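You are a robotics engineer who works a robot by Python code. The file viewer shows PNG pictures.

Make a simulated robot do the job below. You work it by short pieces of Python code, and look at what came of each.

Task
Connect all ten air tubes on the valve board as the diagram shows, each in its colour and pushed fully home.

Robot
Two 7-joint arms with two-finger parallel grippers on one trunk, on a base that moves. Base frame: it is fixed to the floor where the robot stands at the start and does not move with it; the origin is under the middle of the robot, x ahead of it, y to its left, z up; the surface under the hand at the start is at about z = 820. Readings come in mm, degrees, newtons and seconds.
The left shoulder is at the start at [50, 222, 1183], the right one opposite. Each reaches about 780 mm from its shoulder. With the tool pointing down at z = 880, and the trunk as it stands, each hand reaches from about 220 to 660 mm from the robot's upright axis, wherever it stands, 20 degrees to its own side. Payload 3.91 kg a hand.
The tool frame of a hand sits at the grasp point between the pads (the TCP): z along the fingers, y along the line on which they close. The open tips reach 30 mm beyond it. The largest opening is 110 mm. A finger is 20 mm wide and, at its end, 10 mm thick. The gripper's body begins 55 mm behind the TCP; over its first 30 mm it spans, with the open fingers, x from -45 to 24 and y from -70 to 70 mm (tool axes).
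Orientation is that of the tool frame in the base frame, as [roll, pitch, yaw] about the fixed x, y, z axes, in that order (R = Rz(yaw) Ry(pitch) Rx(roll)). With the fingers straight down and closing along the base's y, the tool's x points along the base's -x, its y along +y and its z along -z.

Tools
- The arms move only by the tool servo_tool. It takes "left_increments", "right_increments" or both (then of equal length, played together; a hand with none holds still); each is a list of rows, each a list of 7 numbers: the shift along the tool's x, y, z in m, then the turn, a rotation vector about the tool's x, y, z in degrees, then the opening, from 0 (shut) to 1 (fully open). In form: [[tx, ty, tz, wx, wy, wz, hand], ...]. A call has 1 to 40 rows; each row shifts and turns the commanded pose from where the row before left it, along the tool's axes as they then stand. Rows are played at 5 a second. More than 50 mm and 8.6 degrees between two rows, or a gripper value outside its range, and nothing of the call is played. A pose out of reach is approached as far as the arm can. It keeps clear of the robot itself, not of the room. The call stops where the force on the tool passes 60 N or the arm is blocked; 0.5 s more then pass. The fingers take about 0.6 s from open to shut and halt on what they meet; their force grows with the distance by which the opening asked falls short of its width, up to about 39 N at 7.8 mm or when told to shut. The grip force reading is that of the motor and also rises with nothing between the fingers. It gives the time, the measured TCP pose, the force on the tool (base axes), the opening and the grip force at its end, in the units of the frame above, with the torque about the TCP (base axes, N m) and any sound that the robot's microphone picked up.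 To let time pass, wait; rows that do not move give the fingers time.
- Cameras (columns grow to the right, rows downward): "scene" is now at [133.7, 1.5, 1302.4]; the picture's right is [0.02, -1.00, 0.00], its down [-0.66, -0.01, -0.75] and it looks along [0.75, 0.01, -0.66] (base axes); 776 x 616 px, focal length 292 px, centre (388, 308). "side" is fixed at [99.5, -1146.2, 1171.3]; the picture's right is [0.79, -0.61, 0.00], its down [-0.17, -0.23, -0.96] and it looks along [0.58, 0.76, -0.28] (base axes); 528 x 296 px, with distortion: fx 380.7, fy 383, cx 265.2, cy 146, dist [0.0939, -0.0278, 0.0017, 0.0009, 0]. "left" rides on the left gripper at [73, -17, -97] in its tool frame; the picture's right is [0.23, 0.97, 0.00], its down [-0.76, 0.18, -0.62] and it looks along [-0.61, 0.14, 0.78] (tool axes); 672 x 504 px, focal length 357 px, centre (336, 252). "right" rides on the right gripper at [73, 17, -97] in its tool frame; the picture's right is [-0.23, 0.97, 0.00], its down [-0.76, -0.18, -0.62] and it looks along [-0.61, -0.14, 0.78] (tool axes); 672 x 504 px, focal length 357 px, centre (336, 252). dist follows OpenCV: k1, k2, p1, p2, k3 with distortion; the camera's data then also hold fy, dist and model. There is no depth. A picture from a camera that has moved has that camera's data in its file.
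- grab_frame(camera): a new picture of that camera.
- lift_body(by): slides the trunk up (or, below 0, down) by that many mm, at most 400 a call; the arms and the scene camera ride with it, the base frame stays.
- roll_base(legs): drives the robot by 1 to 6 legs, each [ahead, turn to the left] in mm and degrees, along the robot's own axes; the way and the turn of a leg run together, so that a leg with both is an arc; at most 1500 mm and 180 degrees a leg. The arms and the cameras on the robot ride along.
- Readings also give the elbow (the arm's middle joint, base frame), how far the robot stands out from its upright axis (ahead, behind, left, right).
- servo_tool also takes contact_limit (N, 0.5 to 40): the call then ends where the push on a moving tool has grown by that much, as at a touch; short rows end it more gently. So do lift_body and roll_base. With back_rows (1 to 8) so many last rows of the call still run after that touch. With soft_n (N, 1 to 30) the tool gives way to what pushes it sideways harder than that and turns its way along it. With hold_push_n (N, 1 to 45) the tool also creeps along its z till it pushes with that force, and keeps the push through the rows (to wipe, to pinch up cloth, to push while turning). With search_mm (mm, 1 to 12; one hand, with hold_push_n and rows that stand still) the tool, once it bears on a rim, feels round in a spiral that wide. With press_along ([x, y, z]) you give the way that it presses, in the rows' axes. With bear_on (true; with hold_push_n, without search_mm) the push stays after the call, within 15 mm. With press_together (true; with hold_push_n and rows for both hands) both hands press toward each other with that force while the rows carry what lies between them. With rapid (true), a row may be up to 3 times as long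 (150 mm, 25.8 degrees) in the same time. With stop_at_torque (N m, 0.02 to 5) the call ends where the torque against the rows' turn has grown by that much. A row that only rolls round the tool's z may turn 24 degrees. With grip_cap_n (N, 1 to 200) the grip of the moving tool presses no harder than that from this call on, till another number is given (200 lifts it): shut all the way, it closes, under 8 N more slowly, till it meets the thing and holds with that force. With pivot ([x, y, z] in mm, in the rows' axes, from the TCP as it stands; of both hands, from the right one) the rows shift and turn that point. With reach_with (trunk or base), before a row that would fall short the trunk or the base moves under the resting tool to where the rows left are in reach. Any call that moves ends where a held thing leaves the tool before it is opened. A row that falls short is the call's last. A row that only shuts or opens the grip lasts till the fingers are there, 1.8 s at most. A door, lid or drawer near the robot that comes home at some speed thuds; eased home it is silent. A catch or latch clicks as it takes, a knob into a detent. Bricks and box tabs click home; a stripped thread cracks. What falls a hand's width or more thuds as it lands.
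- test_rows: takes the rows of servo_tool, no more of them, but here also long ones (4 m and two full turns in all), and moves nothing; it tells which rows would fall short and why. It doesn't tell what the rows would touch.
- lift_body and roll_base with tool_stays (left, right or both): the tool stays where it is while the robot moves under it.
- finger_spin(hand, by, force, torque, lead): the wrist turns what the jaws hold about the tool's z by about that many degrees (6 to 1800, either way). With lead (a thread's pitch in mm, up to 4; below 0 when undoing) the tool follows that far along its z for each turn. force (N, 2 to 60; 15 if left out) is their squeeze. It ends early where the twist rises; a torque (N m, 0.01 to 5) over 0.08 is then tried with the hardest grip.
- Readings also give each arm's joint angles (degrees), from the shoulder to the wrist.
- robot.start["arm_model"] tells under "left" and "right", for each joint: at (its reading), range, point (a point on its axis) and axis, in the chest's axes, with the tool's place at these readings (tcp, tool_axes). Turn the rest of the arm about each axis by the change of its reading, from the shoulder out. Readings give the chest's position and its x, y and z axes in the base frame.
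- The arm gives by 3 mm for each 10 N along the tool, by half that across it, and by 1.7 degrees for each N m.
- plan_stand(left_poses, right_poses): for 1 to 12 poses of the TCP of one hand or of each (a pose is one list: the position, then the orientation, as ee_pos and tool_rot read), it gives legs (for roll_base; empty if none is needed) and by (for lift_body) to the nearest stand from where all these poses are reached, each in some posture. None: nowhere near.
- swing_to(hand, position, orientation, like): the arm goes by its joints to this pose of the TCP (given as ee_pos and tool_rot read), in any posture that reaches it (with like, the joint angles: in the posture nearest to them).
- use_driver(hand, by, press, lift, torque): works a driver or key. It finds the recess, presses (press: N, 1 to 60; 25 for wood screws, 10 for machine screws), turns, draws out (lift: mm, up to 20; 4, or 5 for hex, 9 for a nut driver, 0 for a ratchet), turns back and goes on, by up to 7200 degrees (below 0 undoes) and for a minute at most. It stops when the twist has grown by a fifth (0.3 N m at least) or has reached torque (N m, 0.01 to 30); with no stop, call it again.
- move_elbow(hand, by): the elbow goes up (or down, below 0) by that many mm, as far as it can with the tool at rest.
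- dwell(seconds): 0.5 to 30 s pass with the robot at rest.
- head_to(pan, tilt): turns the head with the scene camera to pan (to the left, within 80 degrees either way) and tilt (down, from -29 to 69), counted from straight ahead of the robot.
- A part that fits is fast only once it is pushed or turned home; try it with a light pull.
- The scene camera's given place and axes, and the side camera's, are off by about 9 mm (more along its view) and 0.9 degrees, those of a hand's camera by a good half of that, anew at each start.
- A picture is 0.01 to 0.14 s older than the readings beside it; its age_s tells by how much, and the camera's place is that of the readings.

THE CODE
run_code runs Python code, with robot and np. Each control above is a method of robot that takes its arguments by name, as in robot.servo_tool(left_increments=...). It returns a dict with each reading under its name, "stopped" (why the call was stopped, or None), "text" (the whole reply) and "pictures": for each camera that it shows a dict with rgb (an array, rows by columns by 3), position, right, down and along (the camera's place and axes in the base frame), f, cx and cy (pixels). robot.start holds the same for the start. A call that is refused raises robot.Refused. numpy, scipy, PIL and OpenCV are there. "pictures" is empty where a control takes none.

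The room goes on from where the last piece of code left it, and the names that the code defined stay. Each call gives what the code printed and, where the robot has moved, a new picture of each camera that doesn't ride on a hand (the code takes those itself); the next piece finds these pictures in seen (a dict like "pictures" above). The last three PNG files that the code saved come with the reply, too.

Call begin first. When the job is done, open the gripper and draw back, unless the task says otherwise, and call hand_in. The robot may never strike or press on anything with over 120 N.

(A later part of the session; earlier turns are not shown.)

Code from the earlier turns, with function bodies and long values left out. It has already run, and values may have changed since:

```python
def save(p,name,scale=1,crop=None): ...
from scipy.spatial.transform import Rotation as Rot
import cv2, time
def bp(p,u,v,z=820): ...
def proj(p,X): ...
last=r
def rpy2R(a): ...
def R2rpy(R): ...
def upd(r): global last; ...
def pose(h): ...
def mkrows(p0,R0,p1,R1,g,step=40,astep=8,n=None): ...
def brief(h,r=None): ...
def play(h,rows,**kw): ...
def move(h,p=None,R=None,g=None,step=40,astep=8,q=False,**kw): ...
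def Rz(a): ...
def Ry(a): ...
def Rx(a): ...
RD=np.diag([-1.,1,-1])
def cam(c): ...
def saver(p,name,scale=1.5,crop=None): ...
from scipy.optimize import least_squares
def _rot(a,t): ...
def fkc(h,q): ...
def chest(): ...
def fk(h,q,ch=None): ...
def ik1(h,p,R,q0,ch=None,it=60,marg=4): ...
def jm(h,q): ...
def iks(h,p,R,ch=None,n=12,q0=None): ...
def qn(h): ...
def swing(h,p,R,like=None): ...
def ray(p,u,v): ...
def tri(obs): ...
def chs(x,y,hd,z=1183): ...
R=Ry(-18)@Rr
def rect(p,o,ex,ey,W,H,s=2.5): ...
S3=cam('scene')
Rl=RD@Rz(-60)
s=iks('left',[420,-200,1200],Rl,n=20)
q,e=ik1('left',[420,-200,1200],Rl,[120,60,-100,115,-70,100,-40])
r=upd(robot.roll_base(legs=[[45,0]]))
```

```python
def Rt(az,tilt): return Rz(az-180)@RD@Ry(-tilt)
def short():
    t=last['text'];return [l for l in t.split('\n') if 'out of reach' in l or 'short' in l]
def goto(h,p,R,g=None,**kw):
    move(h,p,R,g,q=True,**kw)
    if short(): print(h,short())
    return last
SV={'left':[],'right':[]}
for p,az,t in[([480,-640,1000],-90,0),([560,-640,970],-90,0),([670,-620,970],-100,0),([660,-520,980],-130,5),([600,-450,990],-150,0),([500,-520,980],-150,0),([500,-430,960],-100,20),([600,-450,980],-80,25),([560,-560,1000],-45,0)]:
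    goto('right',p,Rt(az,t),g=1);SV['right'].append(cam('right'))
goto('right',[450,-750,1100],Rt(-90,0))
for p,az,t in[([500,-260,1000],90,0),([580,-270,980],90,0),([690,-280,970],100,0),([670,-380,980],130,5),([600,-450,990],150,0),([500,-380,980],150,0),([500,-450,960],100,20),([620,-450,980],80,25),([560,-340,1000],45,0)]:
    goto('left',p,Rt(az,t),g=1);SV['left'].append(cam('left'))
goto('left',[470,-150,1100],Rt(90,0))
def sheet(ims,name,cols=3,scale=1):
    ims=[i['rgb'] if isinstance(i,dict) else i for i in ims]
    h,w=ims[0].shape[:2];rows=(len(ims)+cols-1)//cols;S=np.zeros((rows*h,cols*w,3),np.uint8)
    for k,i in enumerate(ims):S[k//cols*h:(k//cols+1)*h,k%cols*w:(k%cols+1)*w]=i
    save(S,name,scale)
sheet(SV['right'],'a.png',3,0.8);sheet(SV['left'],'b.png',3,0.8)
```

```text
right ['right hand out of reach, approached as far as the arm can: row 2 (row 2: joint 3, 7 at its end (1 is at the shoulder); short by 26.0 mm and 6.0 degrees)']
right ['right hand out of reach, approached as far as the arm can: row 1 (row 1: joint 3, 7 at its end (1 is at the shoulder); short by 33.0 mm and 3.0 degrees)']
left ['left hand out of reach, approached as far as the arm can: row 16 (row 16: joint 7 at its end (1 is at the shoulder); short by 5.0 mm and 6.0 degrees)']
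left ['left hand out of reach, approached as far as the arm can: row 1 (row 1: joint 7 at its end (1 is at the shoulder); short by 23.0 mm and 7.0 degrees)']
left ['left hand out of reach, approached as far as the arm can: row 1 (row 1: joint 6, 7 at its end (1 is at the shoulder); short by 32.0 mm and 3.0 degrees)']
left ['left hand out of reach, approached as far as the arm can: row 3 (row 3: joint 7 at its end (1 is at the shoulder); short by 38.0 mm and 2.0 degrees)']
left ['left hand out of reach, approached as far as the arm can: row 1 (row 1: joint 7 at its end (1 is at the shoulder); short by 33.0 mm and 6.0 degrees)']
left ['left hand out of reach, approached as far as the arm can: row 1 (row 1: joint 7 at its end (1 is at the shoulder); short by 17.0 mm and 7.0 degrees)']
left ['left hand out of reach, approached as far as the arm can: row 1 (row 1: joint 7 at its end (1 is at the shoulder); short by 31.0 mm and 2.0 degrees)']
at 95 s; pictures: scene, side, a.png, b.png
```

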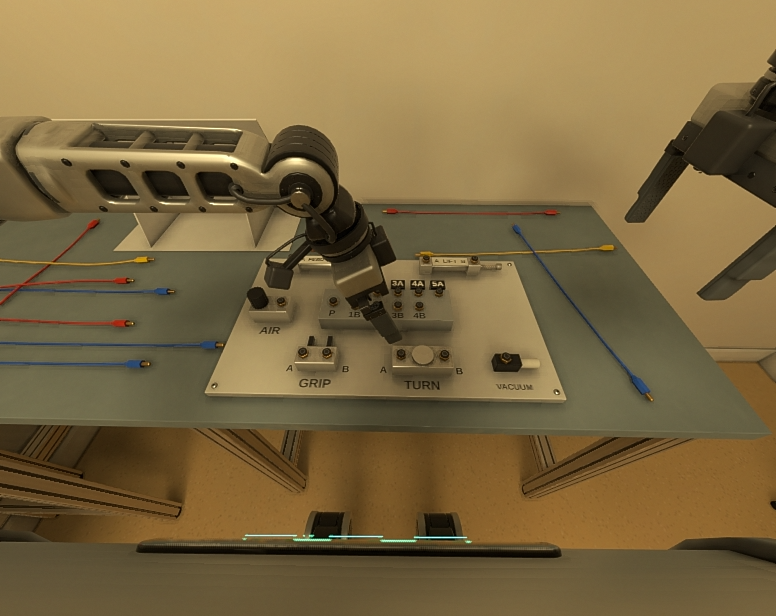

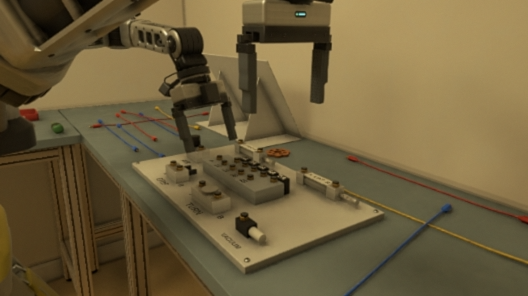

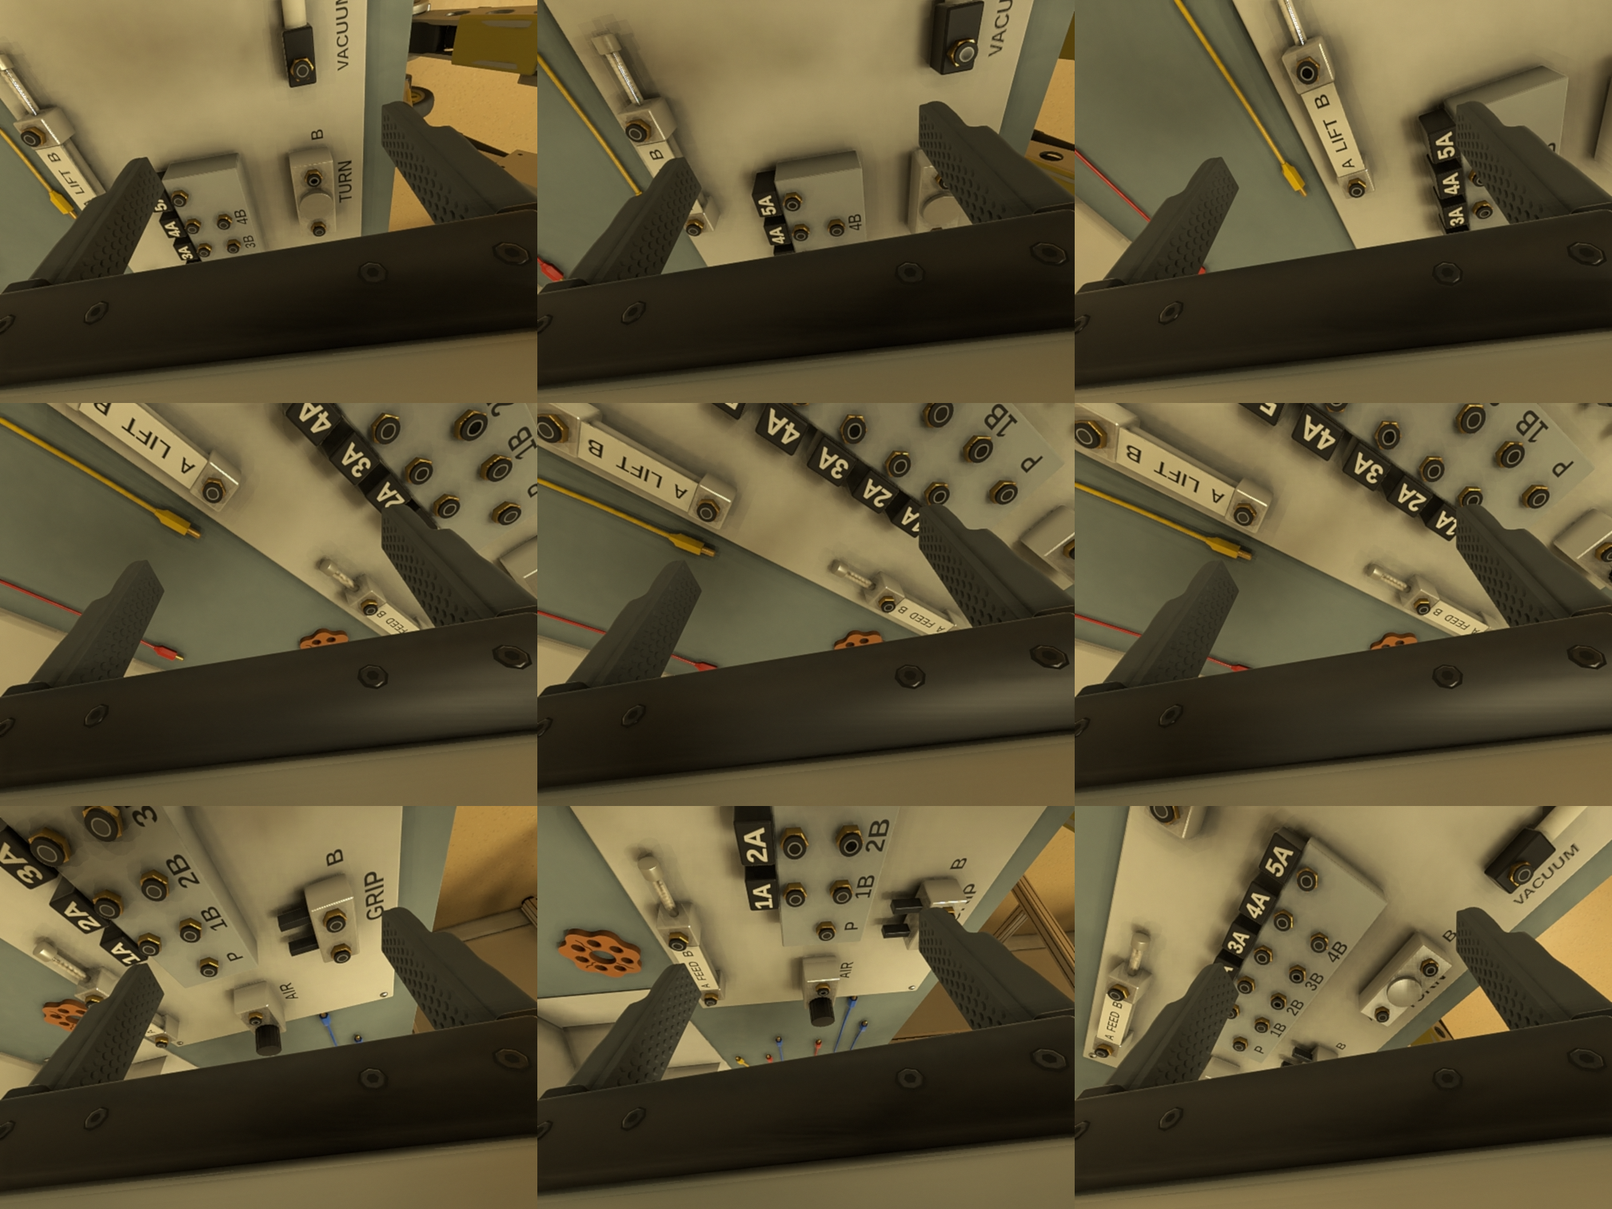

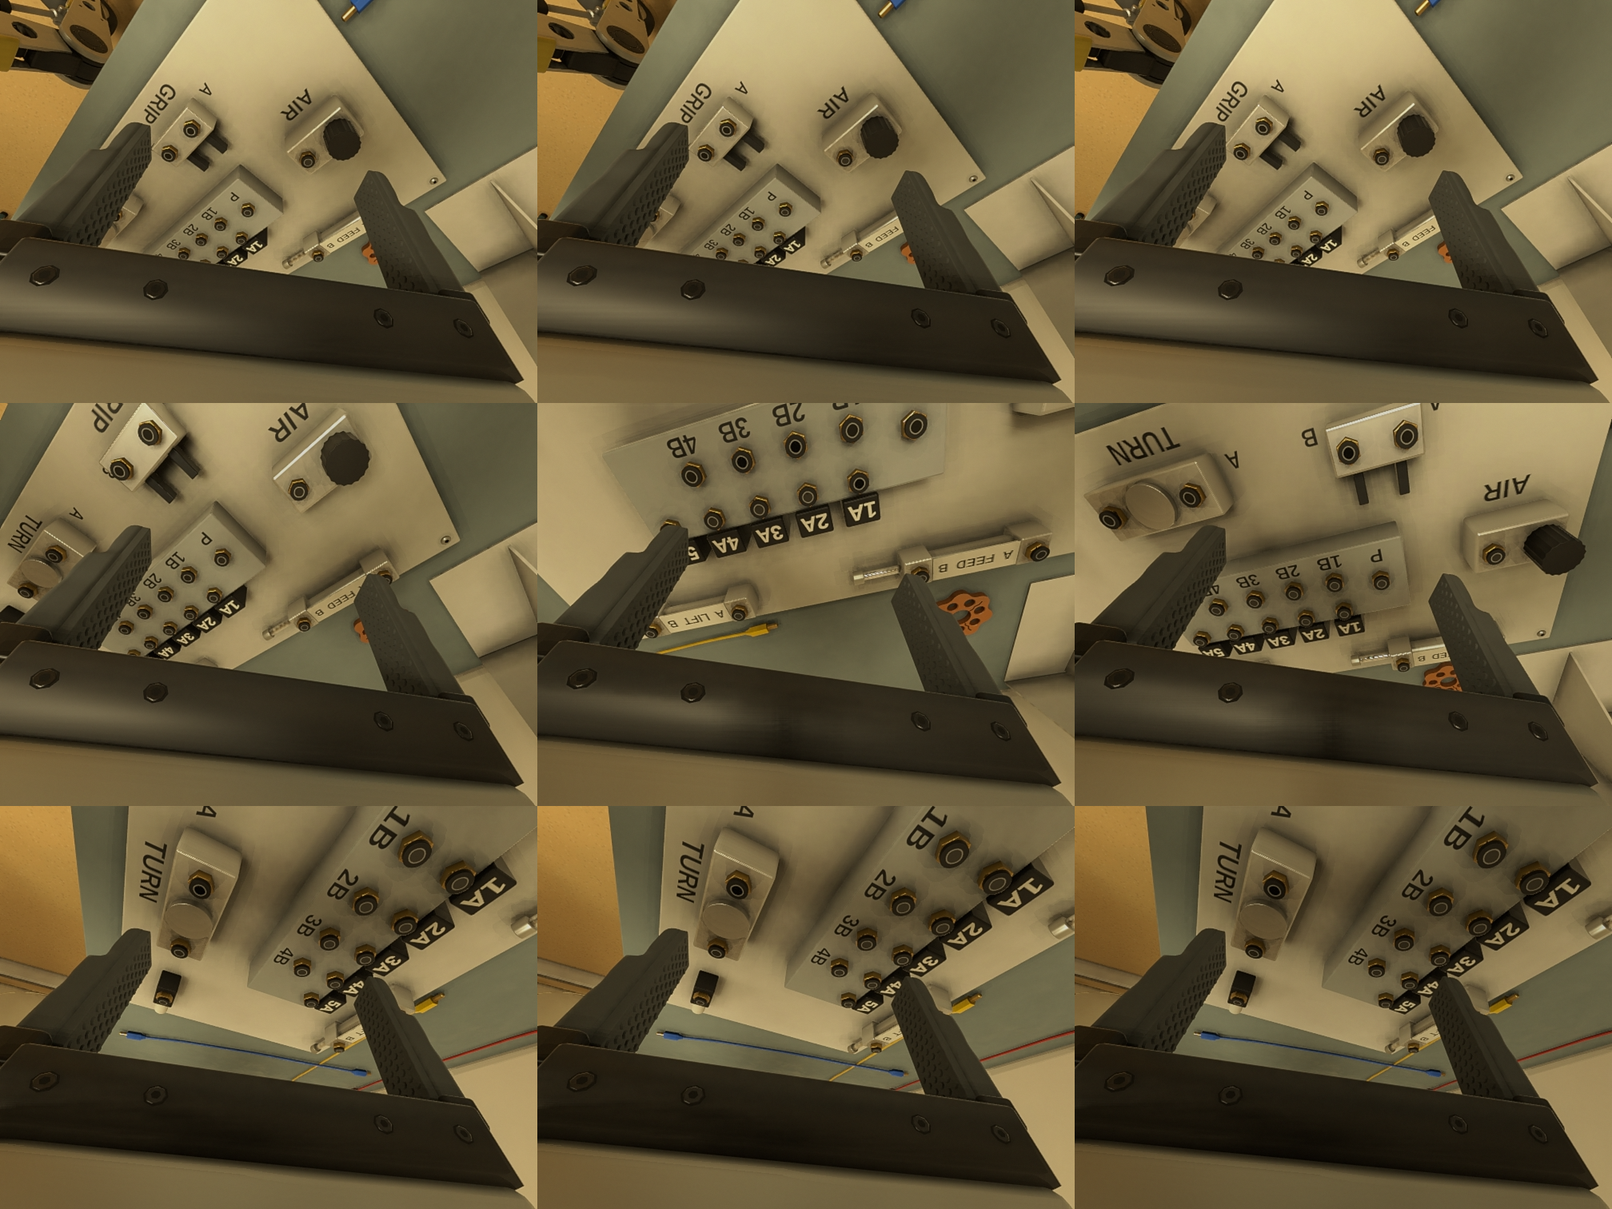

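```python
p,R=pose('left');goto('left',p+[0,0,100],Rz(25)@R);goto('left',[470,-200,1100],Rt(170,0));brief('left');print(qn('left'))
px3={'AIR':(352,453),'P':(485,452),'1A':(545,426),'2A':(597,426),'3A':(650,427),'4A':(703,428),'5A':(756,429),'1B':(541,463),'2B':(595,464),'3B':(650,464),'4B':(704,465),'FA':(374,334),'FB':(499,336),'LA':(724,340),'LB':(850,341),'GA':(412,584),'GB':(472,585),'TA':(657,588),'TB':(765,591),'VAC':(919,598)}
# triangulate a few by hand
def sp(k,u,v):return (u/0.8-(k%3)*672,v/0.8-(k//3)*504)
Rr_=SV['right'];Ll=SV['left']
print('4B',tri([(Rr_[0],*sp(0,223,223)),(Rr_[1],*sp(1,837,229)),(Rr_[8],*sp(8,1319,944)),(Ll[4],*sp(4,692,476))]))
print('LB',tri([(Rr_[0],*sp(0,31,138)),(Rr_[2],*sp(2,1307,73)),(Rr_[5],*sp(5,1085,435))]))
print('GA',tri([(Rr_[6],*sp(6,341,955)),(Ll[3],*sp(3,149,433)),(Ll[5],*sp(5,1406,436))]))
print('TA',tri([(Rr_[0],*sp(0,319,230)),(Ll[6],*sp(6,201,888)),(Ll[5],*sp(5,1190,496))]))
print('AIR',tri([(Rr_[7],*sp(7,822,992)),(Ll[3],*sp(3,298,491)),(Ll[5],*sp(5,1492,555))]))
print('VAC',tri([(Rr_[0],*sp(0,302,70)),(Rr_[1],*sp(1,963,52)),(Rr_[8],*sp(8,1523,875))]))
for k,(u,v) in px3.items(): print(k,bp(S3,180+u/3,160+v/3,870))
```

```text
left t 98.1 pos [472.4, -199.8, 1100.7] rot [-179.8, -0.2, 170.0] F [0.2, 0.9, -0.7] w 110.1 gf 0.2 
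[ 116.1   62.1  -90.3  117.8  -67.9  104.2 -129.3]
4B (array([ 558. , -519.8,  869.3]), [1.4, 2.1, 3.5, 1.9])
LB (array([ 679.4, -653.1,  872.3]), [2.5, 1.7, 3.8])
GA (array([ 466.9, -328.6,  864.9]), [0.7, 1.2, 1.2])
TA (array([ 458.9, -483.9,  866.6]), [0.9, 1.8, 1.0])
AIR (array([ 572.2, -274.7,  870.3]), [3.1, 2.1, 1.1])
VAC (array([ 449.9, -649.2,  855.5]), [1.5, 1.8, 1.3])
AIR [ 583.4 -265.9  870. ]
P [ 580.8 -357.7  870. ]
1A [ 603.3 -398.7  870. ]
2A [ 601.9 -435.5  870. ]
3A [ 599.6 -473.   870. ]
4A [ 597.2 -510.5  870. ]
5A [ 594.9 -547.9  870. ]
1B [ 569.6 -396.6  870. ]
2B [ 567.4 -433.6  870. ]
3B [ 566.  -471.1  870. ]
4B [ 563.7 -508.   870. ]
FA [ 703.8 -263.4  870. ]
FB [ 697.9 -361.   870. ]
LA [ 686.9 -535.4  870. ]
LB [ 682.2 -632.7  870. ]
GA [ 476.9 -319.7  870. ]
GB [ 474.8 -356.6  870. ]
TA [ 468.5 -469.9  870. ]
TB [ 464.  -535.7  870. ]
VAC [ 455.6 -628.4  870. ]
at 98 s; pictures: scene, side
```

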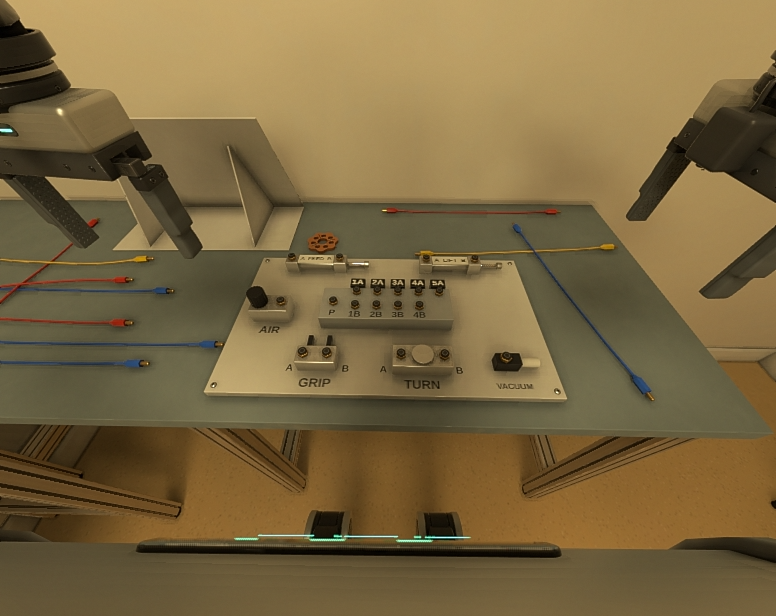

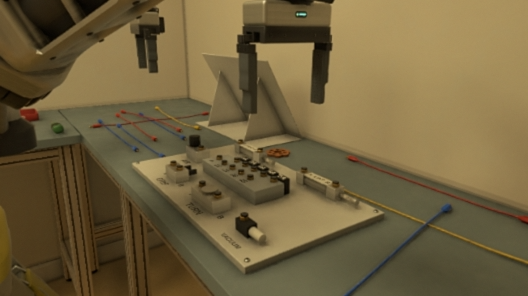

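```python
PZ={k:869. for k in px3};PZ.update(AIR=870,FA=872,FB=872,LA=872,LB=872,GA=865,GB=865,TA=866,TB=866,VAC=856)
PORT={}
for k,(u,v) in px3.items():
    X=bp(S3,180+u/3,160+v/3,PZ[k]);X[0]-=8;X[1]+=-12+(X[1]+500)*0.02;PORT[k]=X
def patch(p,X,half=16,s=5):
    return rect(p,np.array(X)+[half,half,0],[0,-1,0],[-1,0,0],2*half,2*half,s)
def vis(p,X,m=15):
    u,v=proj(p,X);return m<u<672-m and m<v<330 and (X-p['position'])@p['along']>0
ims=[patch(p,PORT[k]) for p in (SV['right'][3],SV['right'][6],SV['right'][8],SV['left'][4],SV['left'][5],SV['left'][6]) for k in PORT if vis(p,PORT[k])]
sheet(ims[:70],'a.png',10,1)
```

```text
at 98 s; pictures: a.png
```

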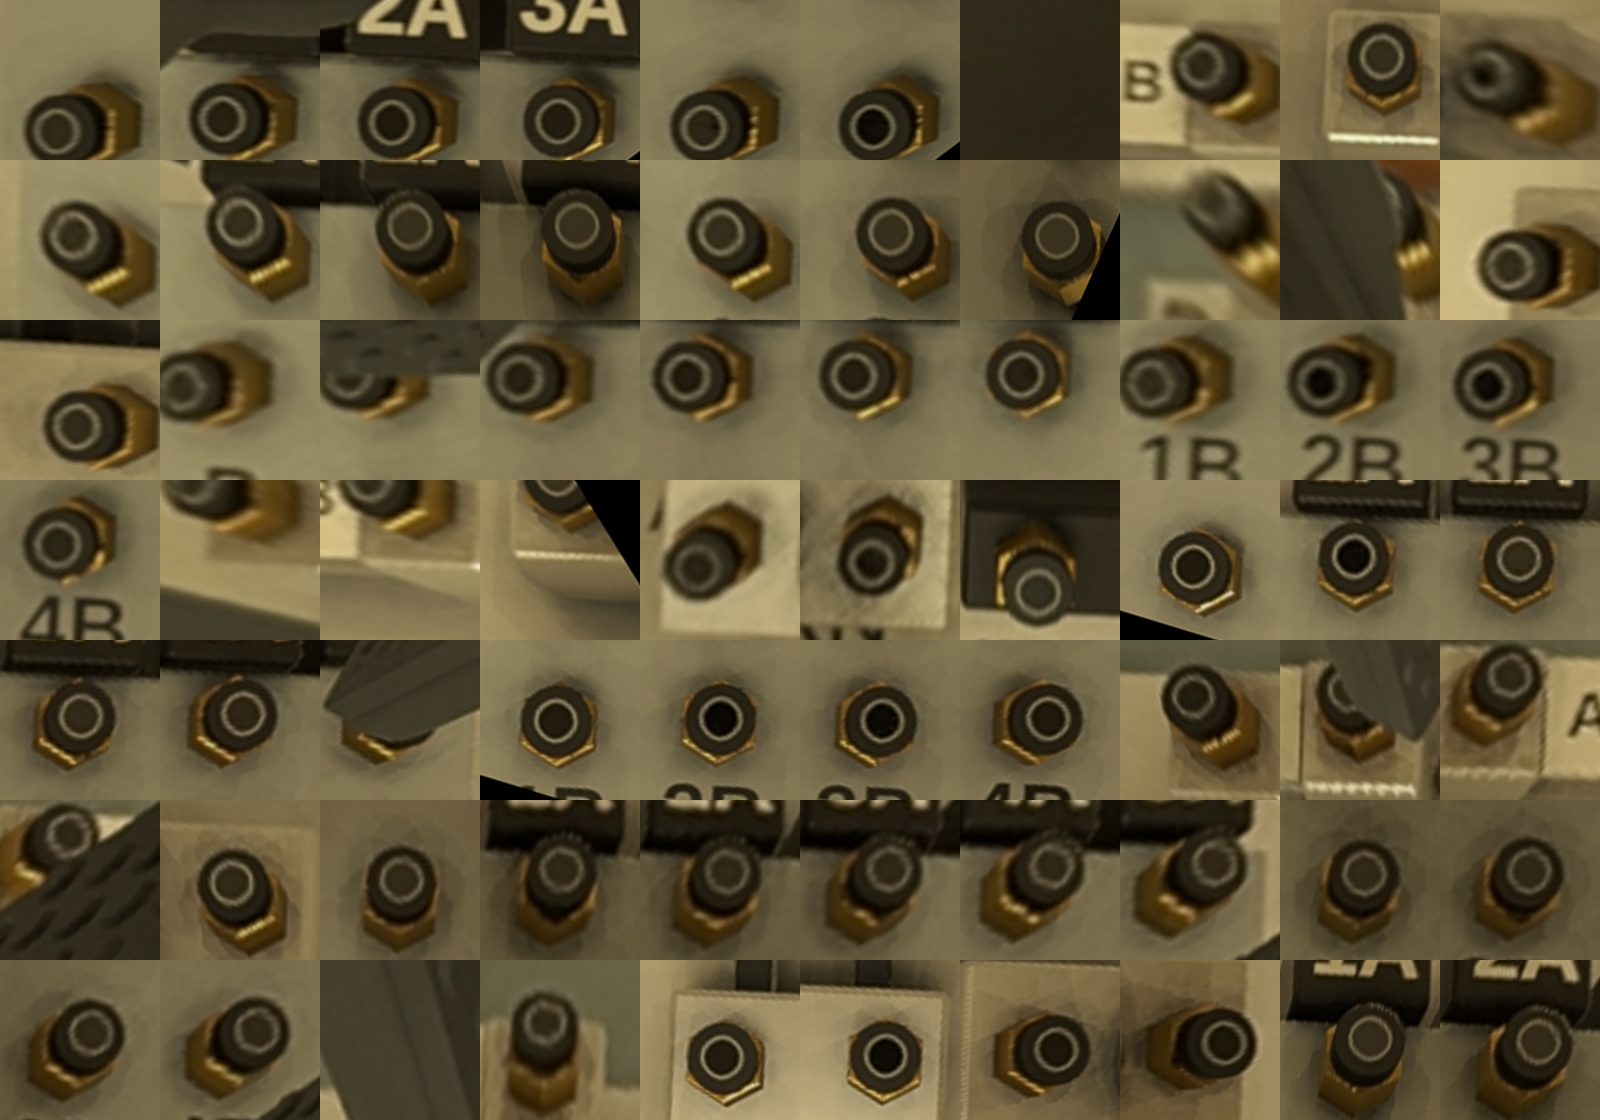

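```python
def mkT(s=5,r0=3.95):
    y,x=np.mgrid[-30:31,-30:31]/s;r=np.hypot(x,y)
    return np.exp(-((r-r0)/0.55)**2/2).astype(np.float32),(r<5.9).astype(np.float32)
TT,TM=mkT()
def ring(p,X,half=20):
    im=patch(p,X,half).astype(np.float32).mean(2)
    im=np.minimum(im,110)
    c=cv2.matchTemplate(im,TT,cv2.TM_CCOEFF_NORMED,mask=TM);c=np.nan_to_num(c,nan=0,posinf=0,neginf=0);c[c>1.001]=0
    i,j=np.unravel_index(c.argmax(),c.shape)
    if not(0<i<c.shape[0]-1 and 0<j<c.shape[1]-1):return X,0
    di=0.5*(c[i-1,j]-c[i+1,j])/(c[i-1,j]-2*c[i,j]+c[i+1,j]);dj=0.5*(c[i,j-1]-c[i,j+1])/(c[i,j-1]-2*c[i,j]+c[i,j+1])
    return np.array(X)+[half-(i+di+30)/5,half-(j+dj+30)/5,0],float(c[i,j])
def camR(p): return np.array([p['right'],p['down'],p['along']]).T
NOM={}
for h in SV:
    cs=[(p['tR'].T@(p['position']-p['tp']),Rot.from_matrix(p['tR'].T@camR(p)).as_rotvec()) for p in SV[h]]
    print(h,np.mean([c[0] for c in cs],0),np.std([c[0] for c in cs],0),np.degrees(np.std([c[1] for c in cs],0))*10)
    NOM[h]=(np.mean([c[0] for c in cs],0),Rot.from_rotvec(np.mean([c[1] for c in cs],0)).as_matrix())
OBS=[]
for h in SV:
    for p in SV[h]:
        for k in PORT:
            if vis(p,PORT[k]):
                X,c=ring(p,PORT[k])
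                if c>0.6: OBS.append((h,p,k,proj(p,X),c))
print(len(OBS))
KEYS=list(PORT)
def corr(p,h,x):
    q=dict(p);Rc=camR(p);Rtool=Rc@NOM[h][1].T
    q['position']=p['position']+Rtool@x[:3];R2=Rc@Rot.from_rotvec(np.radians(x[3:6])).as_matrix()
    q['right'],q['down'],q['along']=R2.T;q['f']=p['f']*(1+x[6]/100);return q
def resid(x):
    cx={'left':x[:7],'right':x[7:14]};P=x[14:].reshape(-1,3);cache={};out=[]
    for h,p,k,uv,c in OBS:
        if id(p) not in cache: cache[id(p)]=corr(p,h,cx[h])
        out.append(proj(cache[id(p)],P[KEYS.index(k)])-uv)
    return np.r_[np.ravel(out),x[:14]*np.array([.1,.1,.1,.5,.5,.5,2]*2)]
x0=np.r_[np.zeros(14),np.ravel([PORT[k] for k in KEYS])]
sol=least_squares(resid,x0,loss='soft_l1',f_scale=0.7)
np.set_printoptions(precision=2)
print(sol.x[:7],sol.x[7:14]);e=sol.fun[:-14].reshape(-1,2);print(np.median(np.hypot(*e.T)),np.sort(np.hypot(*e.T))[-12:])
for i,k in enumerate(KEYS):print(k,sol.x[14+3*i:17+3*i],sum(o[2]==k for o in OBS))
for h in SV:
    for p in SV[h]: print(h,np.mean([e[i] for i,o in enumerate(OBS) if o[1] is p],0),end='; ')
```

```text
left [ 72.8 -16.6 -96.9] [0.9 0.4 0.8] [0.5 0.9 0.5]
right [ 72.9  17.4 -96.6] [1.6 0.4 0.9] [1.  0.8 1. ]
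181
[ 5.27  1.31 -0.55 -0.37  0.1   0.17 -0.04] [-6.92  0.77  4.98 -0.35  0.42  0.08  0.08]
0.46259423230135194 [1.33 1.36 1.41 1.43 1.47 1.54 1.56 1.59 1.61 1.62 1.66 1.7 ]
AIR [ 569.47 -269.43  876.3 ] 7
P [ 568.96 -362.62  874.46] 12
1A [ 592.96 -403.82  874.38] 15
2A [ 591.11 -441.82  874.39] 15
3A [ 589.24 -479.75  874.35] 13
4A [ 587.55 -517.98  874.16] 9
5A [ 585.64 -556.1   874.11] 7
1B [ 559.01 -402.2   874.36] 15
2B [ 557.15 -440.19  874.33] 15
3B [ 555.27 -478.08  874.42] 12
4B [ 553.55 -516.33  874.15] 9
FA [ 699.37 -263.36  870.03] 2
FB [ 694.2  -363.66  870.27] 9
LA [ 685.63 -543.54  869.39] 6
LB [ 681.17 -643.77  868.3 ] 6
GA [ 465.67 -323.57  870.1 ] 6
GB [ 463.86 -361.49  870.27] 6
TA [ 458.1  -478.67  870.26] 7
TB [ 454.77 -546.61  870.29] 7
VAC [ 448.8  -643.22  862.93] 3
left [-0.03  0.09]; left [-0.06  0.93]; left [-0.21 -0.11]; left [ 0.04 -0.36]; left [-0.23 -0.24]; left [0.47 0.28]; left [ 0.11 -0.06]; left [-0.06 -0.05]; left [-0.15 -0.08]; right [-0.01  0.63]; right [0.26 0.57]; right [-0.79  0.25]; right [-0.33  1.07]; right [-0.32 -0.11]; right [ 0.39 -0.83]; right [ 0.29 -0.52]; right [-0.28  0.63]; right [ 0.39 -0.55];
at 98 s; pictures: none, as the robot has not moved
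```

```python
CX={'left':sol.x[:7].copy(),'right':sol.x[7:14].copy()}
for i,k in enumerate(KEYS):PORT[k]=sol.x[14+3*i:17+3*i].copy()
def toolcam(h):
    p=dict(position=NOM[h][0],f=356.7,cx=336.,cy=252.);p['right'],p['down'],p['along']=NOM[h][1].T
    return corr(p,h,CX[h])
ims=[]
for h in('left','right'):
    im=cv2.resize(SV[h][1]['rgb'],None,fx=2.4,fy=2.4,interpolation=cv2.INTER_CUBIC);tc=toolcam(h)
    for sg in(-1,1):
        pts=np.array([[10,55*sg,-30],[10,55*sg,30],[-10,55*sg,30],[-10,55*sg,-30]]);uv=(proj(tc,pts)+0.0)*2.4
        cv2.polylines(im,[uv.astype(np.int32)],False,(0,255,0),1)
        pts=np.array([[10,55*sg,30],[10,65*sg,30],[10,65*sg,10]]);uv=(proj(tc,pts))*2.4
        cv2.polylines(im,[uv.astype(np.int32)],False,(255,0,0),1)
    ims.append(im[250:900])
sheet(ims,'a.png',1)
for h in SV:
    for p in SV[h]: print(h,p['tR'].T@(p['position']-p['tp']),p['age_s'])
```

```text
left [ 72.92 -17.43 -96.81] 0.015
left [ 74.4  -16.3  -95.24] 0.043
left [ 72.59 -16.64 -97.37] 0.037
left [ 73.29 -16.98 -95.89] 0.029
left [ 72.78 -16.11 -97.27] 0.035
left [ 73.73 -16.32 -96.56] 0.036
left [ 71.87 -16.54 -97.57] 0.04
left [ 71.87 -16.54 -97.57] 0.024
left [ 71.77 -16.39 -97.64] 0.024
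right [ 74.49  17.41 -97.  ] 0.05
right [ 74.3   17.27 -96.07] 0.036
right [ 72.64  16.8  -96.65] 0.02
right [ 74.43  17.38 -96.85] 0.02
right [ 72.54  17.67 -97.44] 0.017
right [ 72.33  17.57 -95.87] 0.042
right [ 73.03  18.09 -96.31] 0.028
right [ 73.28  17.23 -98.17] 0.029
right [ 69.14  16.9  -95.11] 0.032
at 98 s; pictures: a.png
```

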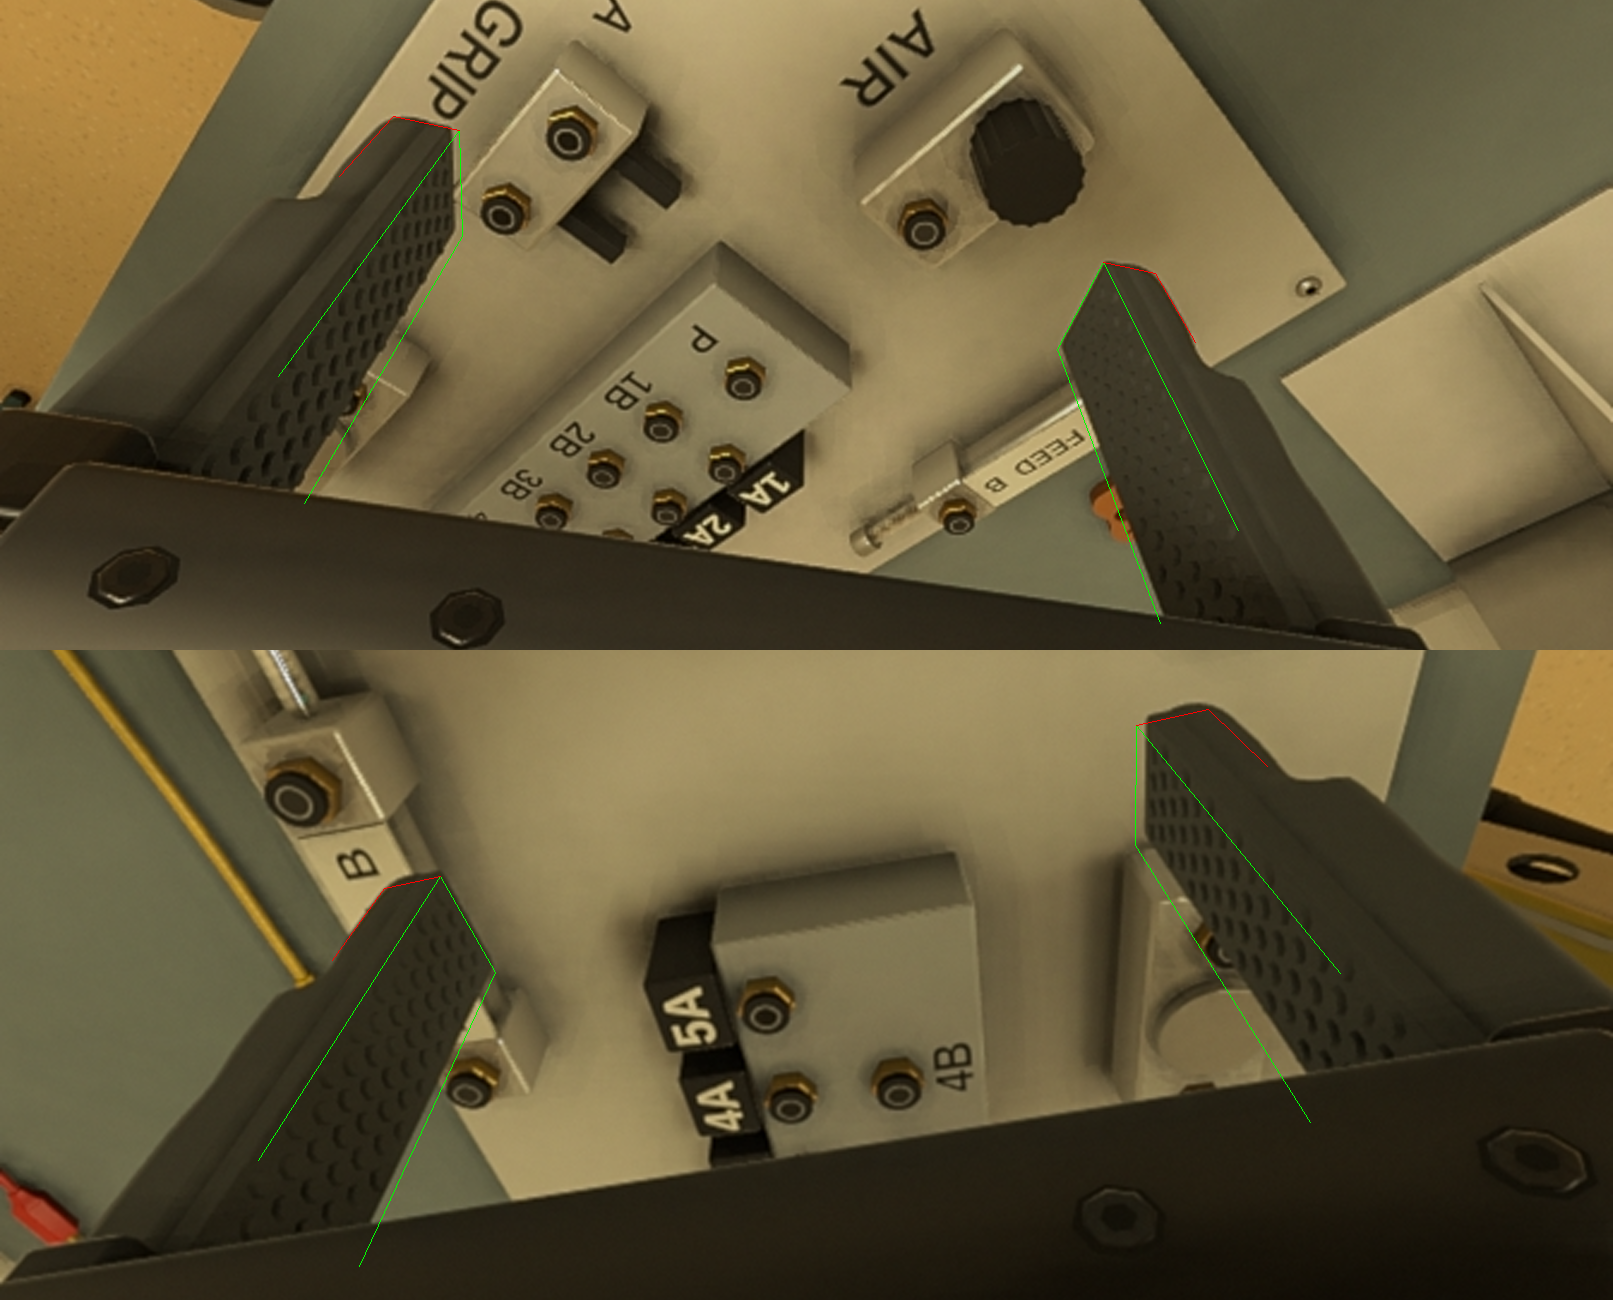

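```python
def ccam(h,settle=0.5):
    if settle: upd(robot.dwell(seconds=settle))
    p=cam(h);Rtool=camR(p)@NOM[h][1].T;tp=p['position']-Rtool@NOM[h][0]
    q=corr(p,h,CX[h]);q['raw']=p;q['tp']=tp;q['tR']=Rtool;q['h']=h;return q
def simpath(h,way,q0=None,ch=None):
    q=qn(h) if q0 is None else q0;p0,R0,_=fk(h,q,ch);mm=999;bad=0
    for p1,R1 in way:
        w=Rot.from_matrix(R0.T@R1).as_rotvec();n=max(1,int(np.ceil(np.linalg.norm(p1-p0)/40)),int(np.ceil(np.degrees(np.linalg.norm(w))/10)))
        for i in range(1,n+1):
            q,e=ik1(h,p0+(np.array(p1)-p0)*i/n,R0@Rot.from_rotvec(w*i/n).as_matrix(),q,ch,it=25,marg=1);bad=max(bad,e);mm=min(mm,jm(h,q).min())
        p0,R0=np.array(p1,float),R1
    return q,round(mm,1),round(bad,3)
PV=[]
for p,az,t in[([480,-100,1000],-120,0),([480,-60,900],-90,-15),([480,-40,880],-90,-40),([450,-100,900],-150,-10),([520,-90,900],-40,-10)]:
    print(simpath('left',[(np.array(p),Rt(az,t))]))
    goto('left',p,Rt(az,t));PV.append(ccam('left'));print(PV[-1]['tp'],last['left_ee_pos'])
goto('left',[480,-80,1000],Rt(-90,-10))
sheet(PV,'a.png',3,0.8)
```

```text
(array([106.54,  80.03, -98.82, 118.19, -83.95,  95.23, -79.6 ]), np.float64(12.2), np.float64(0.0))
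[ 480.28 -100.78  998.71] [481.2, -100.3, 999.1]
(array([ 86.51,  87.35, -99.39, 107.42, -79.56,  72.4 , -71.06]), np.float64(25.5), np.float64(0.0))
[480.04 -58.42 901.37] [479.3, -60.0, 901.1]
(array([  78.44,   86.69, -101.84,   88.07,  -46.84,   70.04, -102.97]), np.float64(41.8), np.float64(0.0))
[481.37 -38.84 879.07] [479.7, -39.3, 880.3]
(array([  80.26,   81.55,  -92.32,  116.29,  -87.36,   83.87, -113.78]), np.float64(27.7), np.float64(0.0))
[ 451.98 -101.53  900.33] [450.0, -101.2, 901.1]
(array([ 76.51,  80.36, -87.59, 111.32, -94.93,  70.75,  -6.71]), np.float64(28.6), np.float64(0.0))
[520.89 -89.17 899.29] [520.0, -89.5, 899.8]
at 113 s; pictures: scene, side, a.png
```

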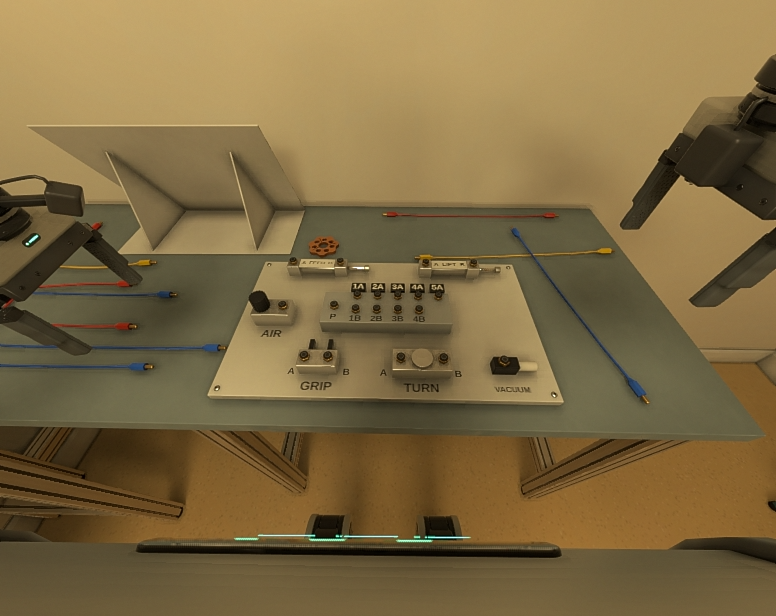

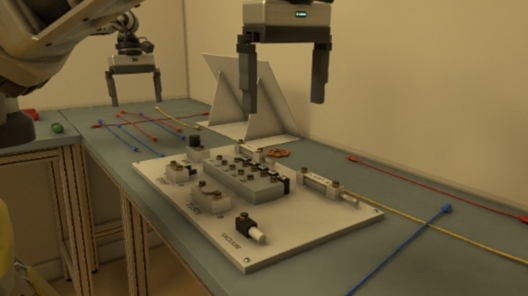

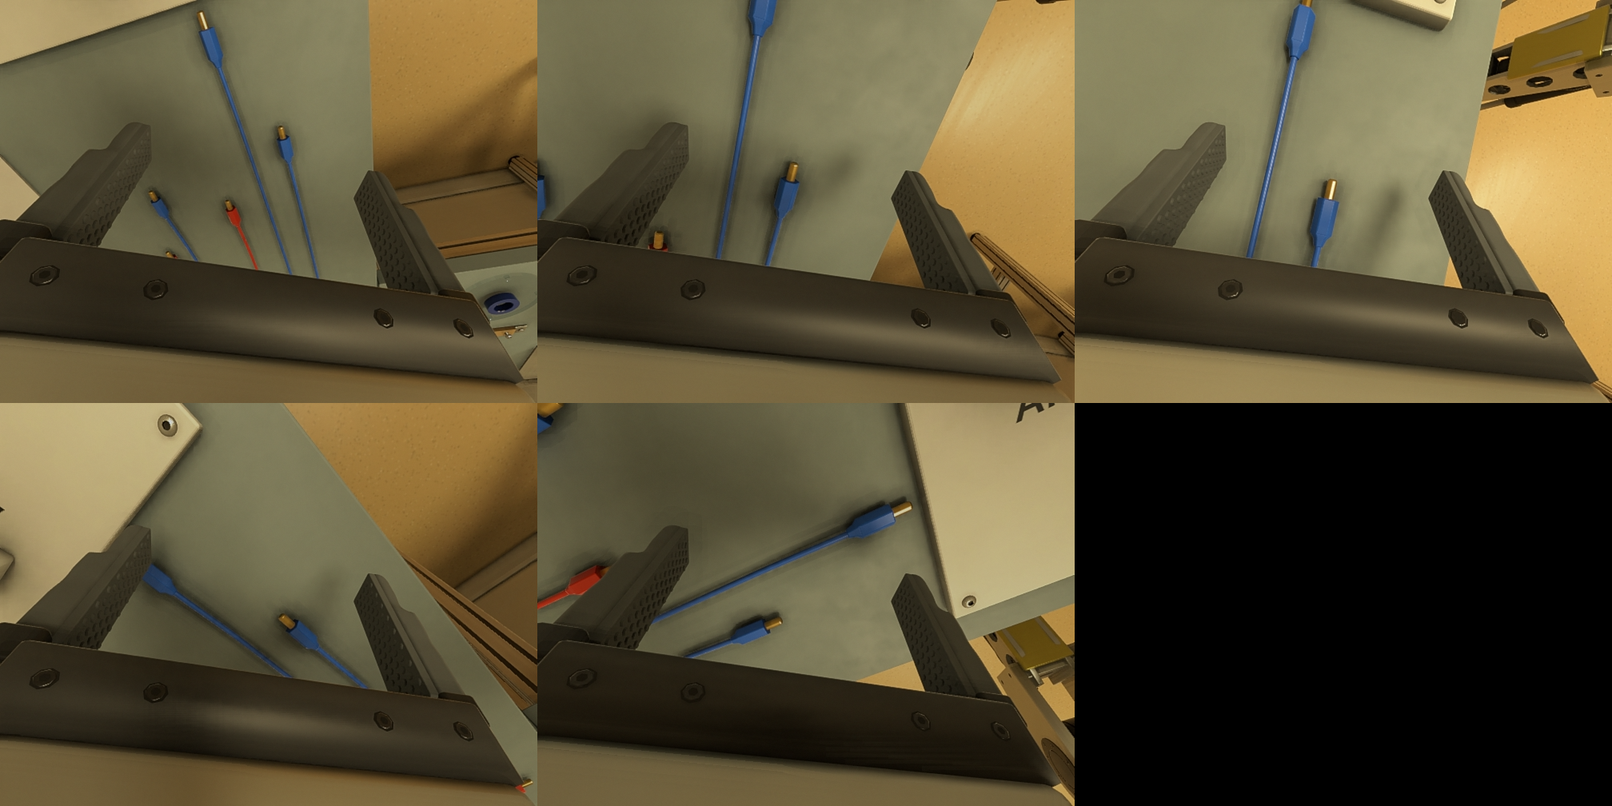

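```python
def svp(k,u,v):return (u/0.8-(k%3)*672,v/0.8-(k//3)*504)
tip,e=tri([(PV[0],*svp(0,281,126)),(PV[1],*svp(1,795,162)),(PV[2],*svp(2,1331,180)),(PV[3],*svp(3,281,616)),(PV[4],*svp(4,781,620))]);print(tip,e)
ims=[]
for p in PV:
    im=rect(p,tip+[20,70,0],[0,-1,0],[-1,0,0],80,40,10).copy()
    for x in range(0,800,100):im[:10,x]=255
    ims.append(im)
sheet(ims,'a.png',2)
for i in range(4):
    p=ccam('left');print(p['tp'],last['left_ee_pos'],last['chest position'],R2rpy(p['tR']),last['left_tool_rot'])
```

```text
[479.04 -54.04 823.97] [2.1, 0.3, 1.7, 0.8, 1.4]
[480.42 -79.52 996.71] [479.7, -80.5, 997.4] [110.4, -435.9, 1155.5] [-179.6    -9.82  -90.34] [-179.7, -9.8, -90.3]
[480.36 -79.52 996.61] [479.7, -80.5, 997.4] [110.4, -435.9, 1155.5] [-179.62   -9.82  -90.32] [-179.7, -9.8, -90.3]
[480.38 -79.52 996.61] [479.7, -80.6, 997.4] [110.4, -435.9, 1155.5] [-179.61   -9.82  -90.33] [-179.7, -9.8, -90.3]
[480.38 -79.52 996.71] [479.7, -80.6, 997.4] [110.4, -435.9, 1155.5] [-179.61   -9.82  -90.33] [-179.7, -9.8, -90.3]
at 115 s; pictures: scene, side, a.png
```

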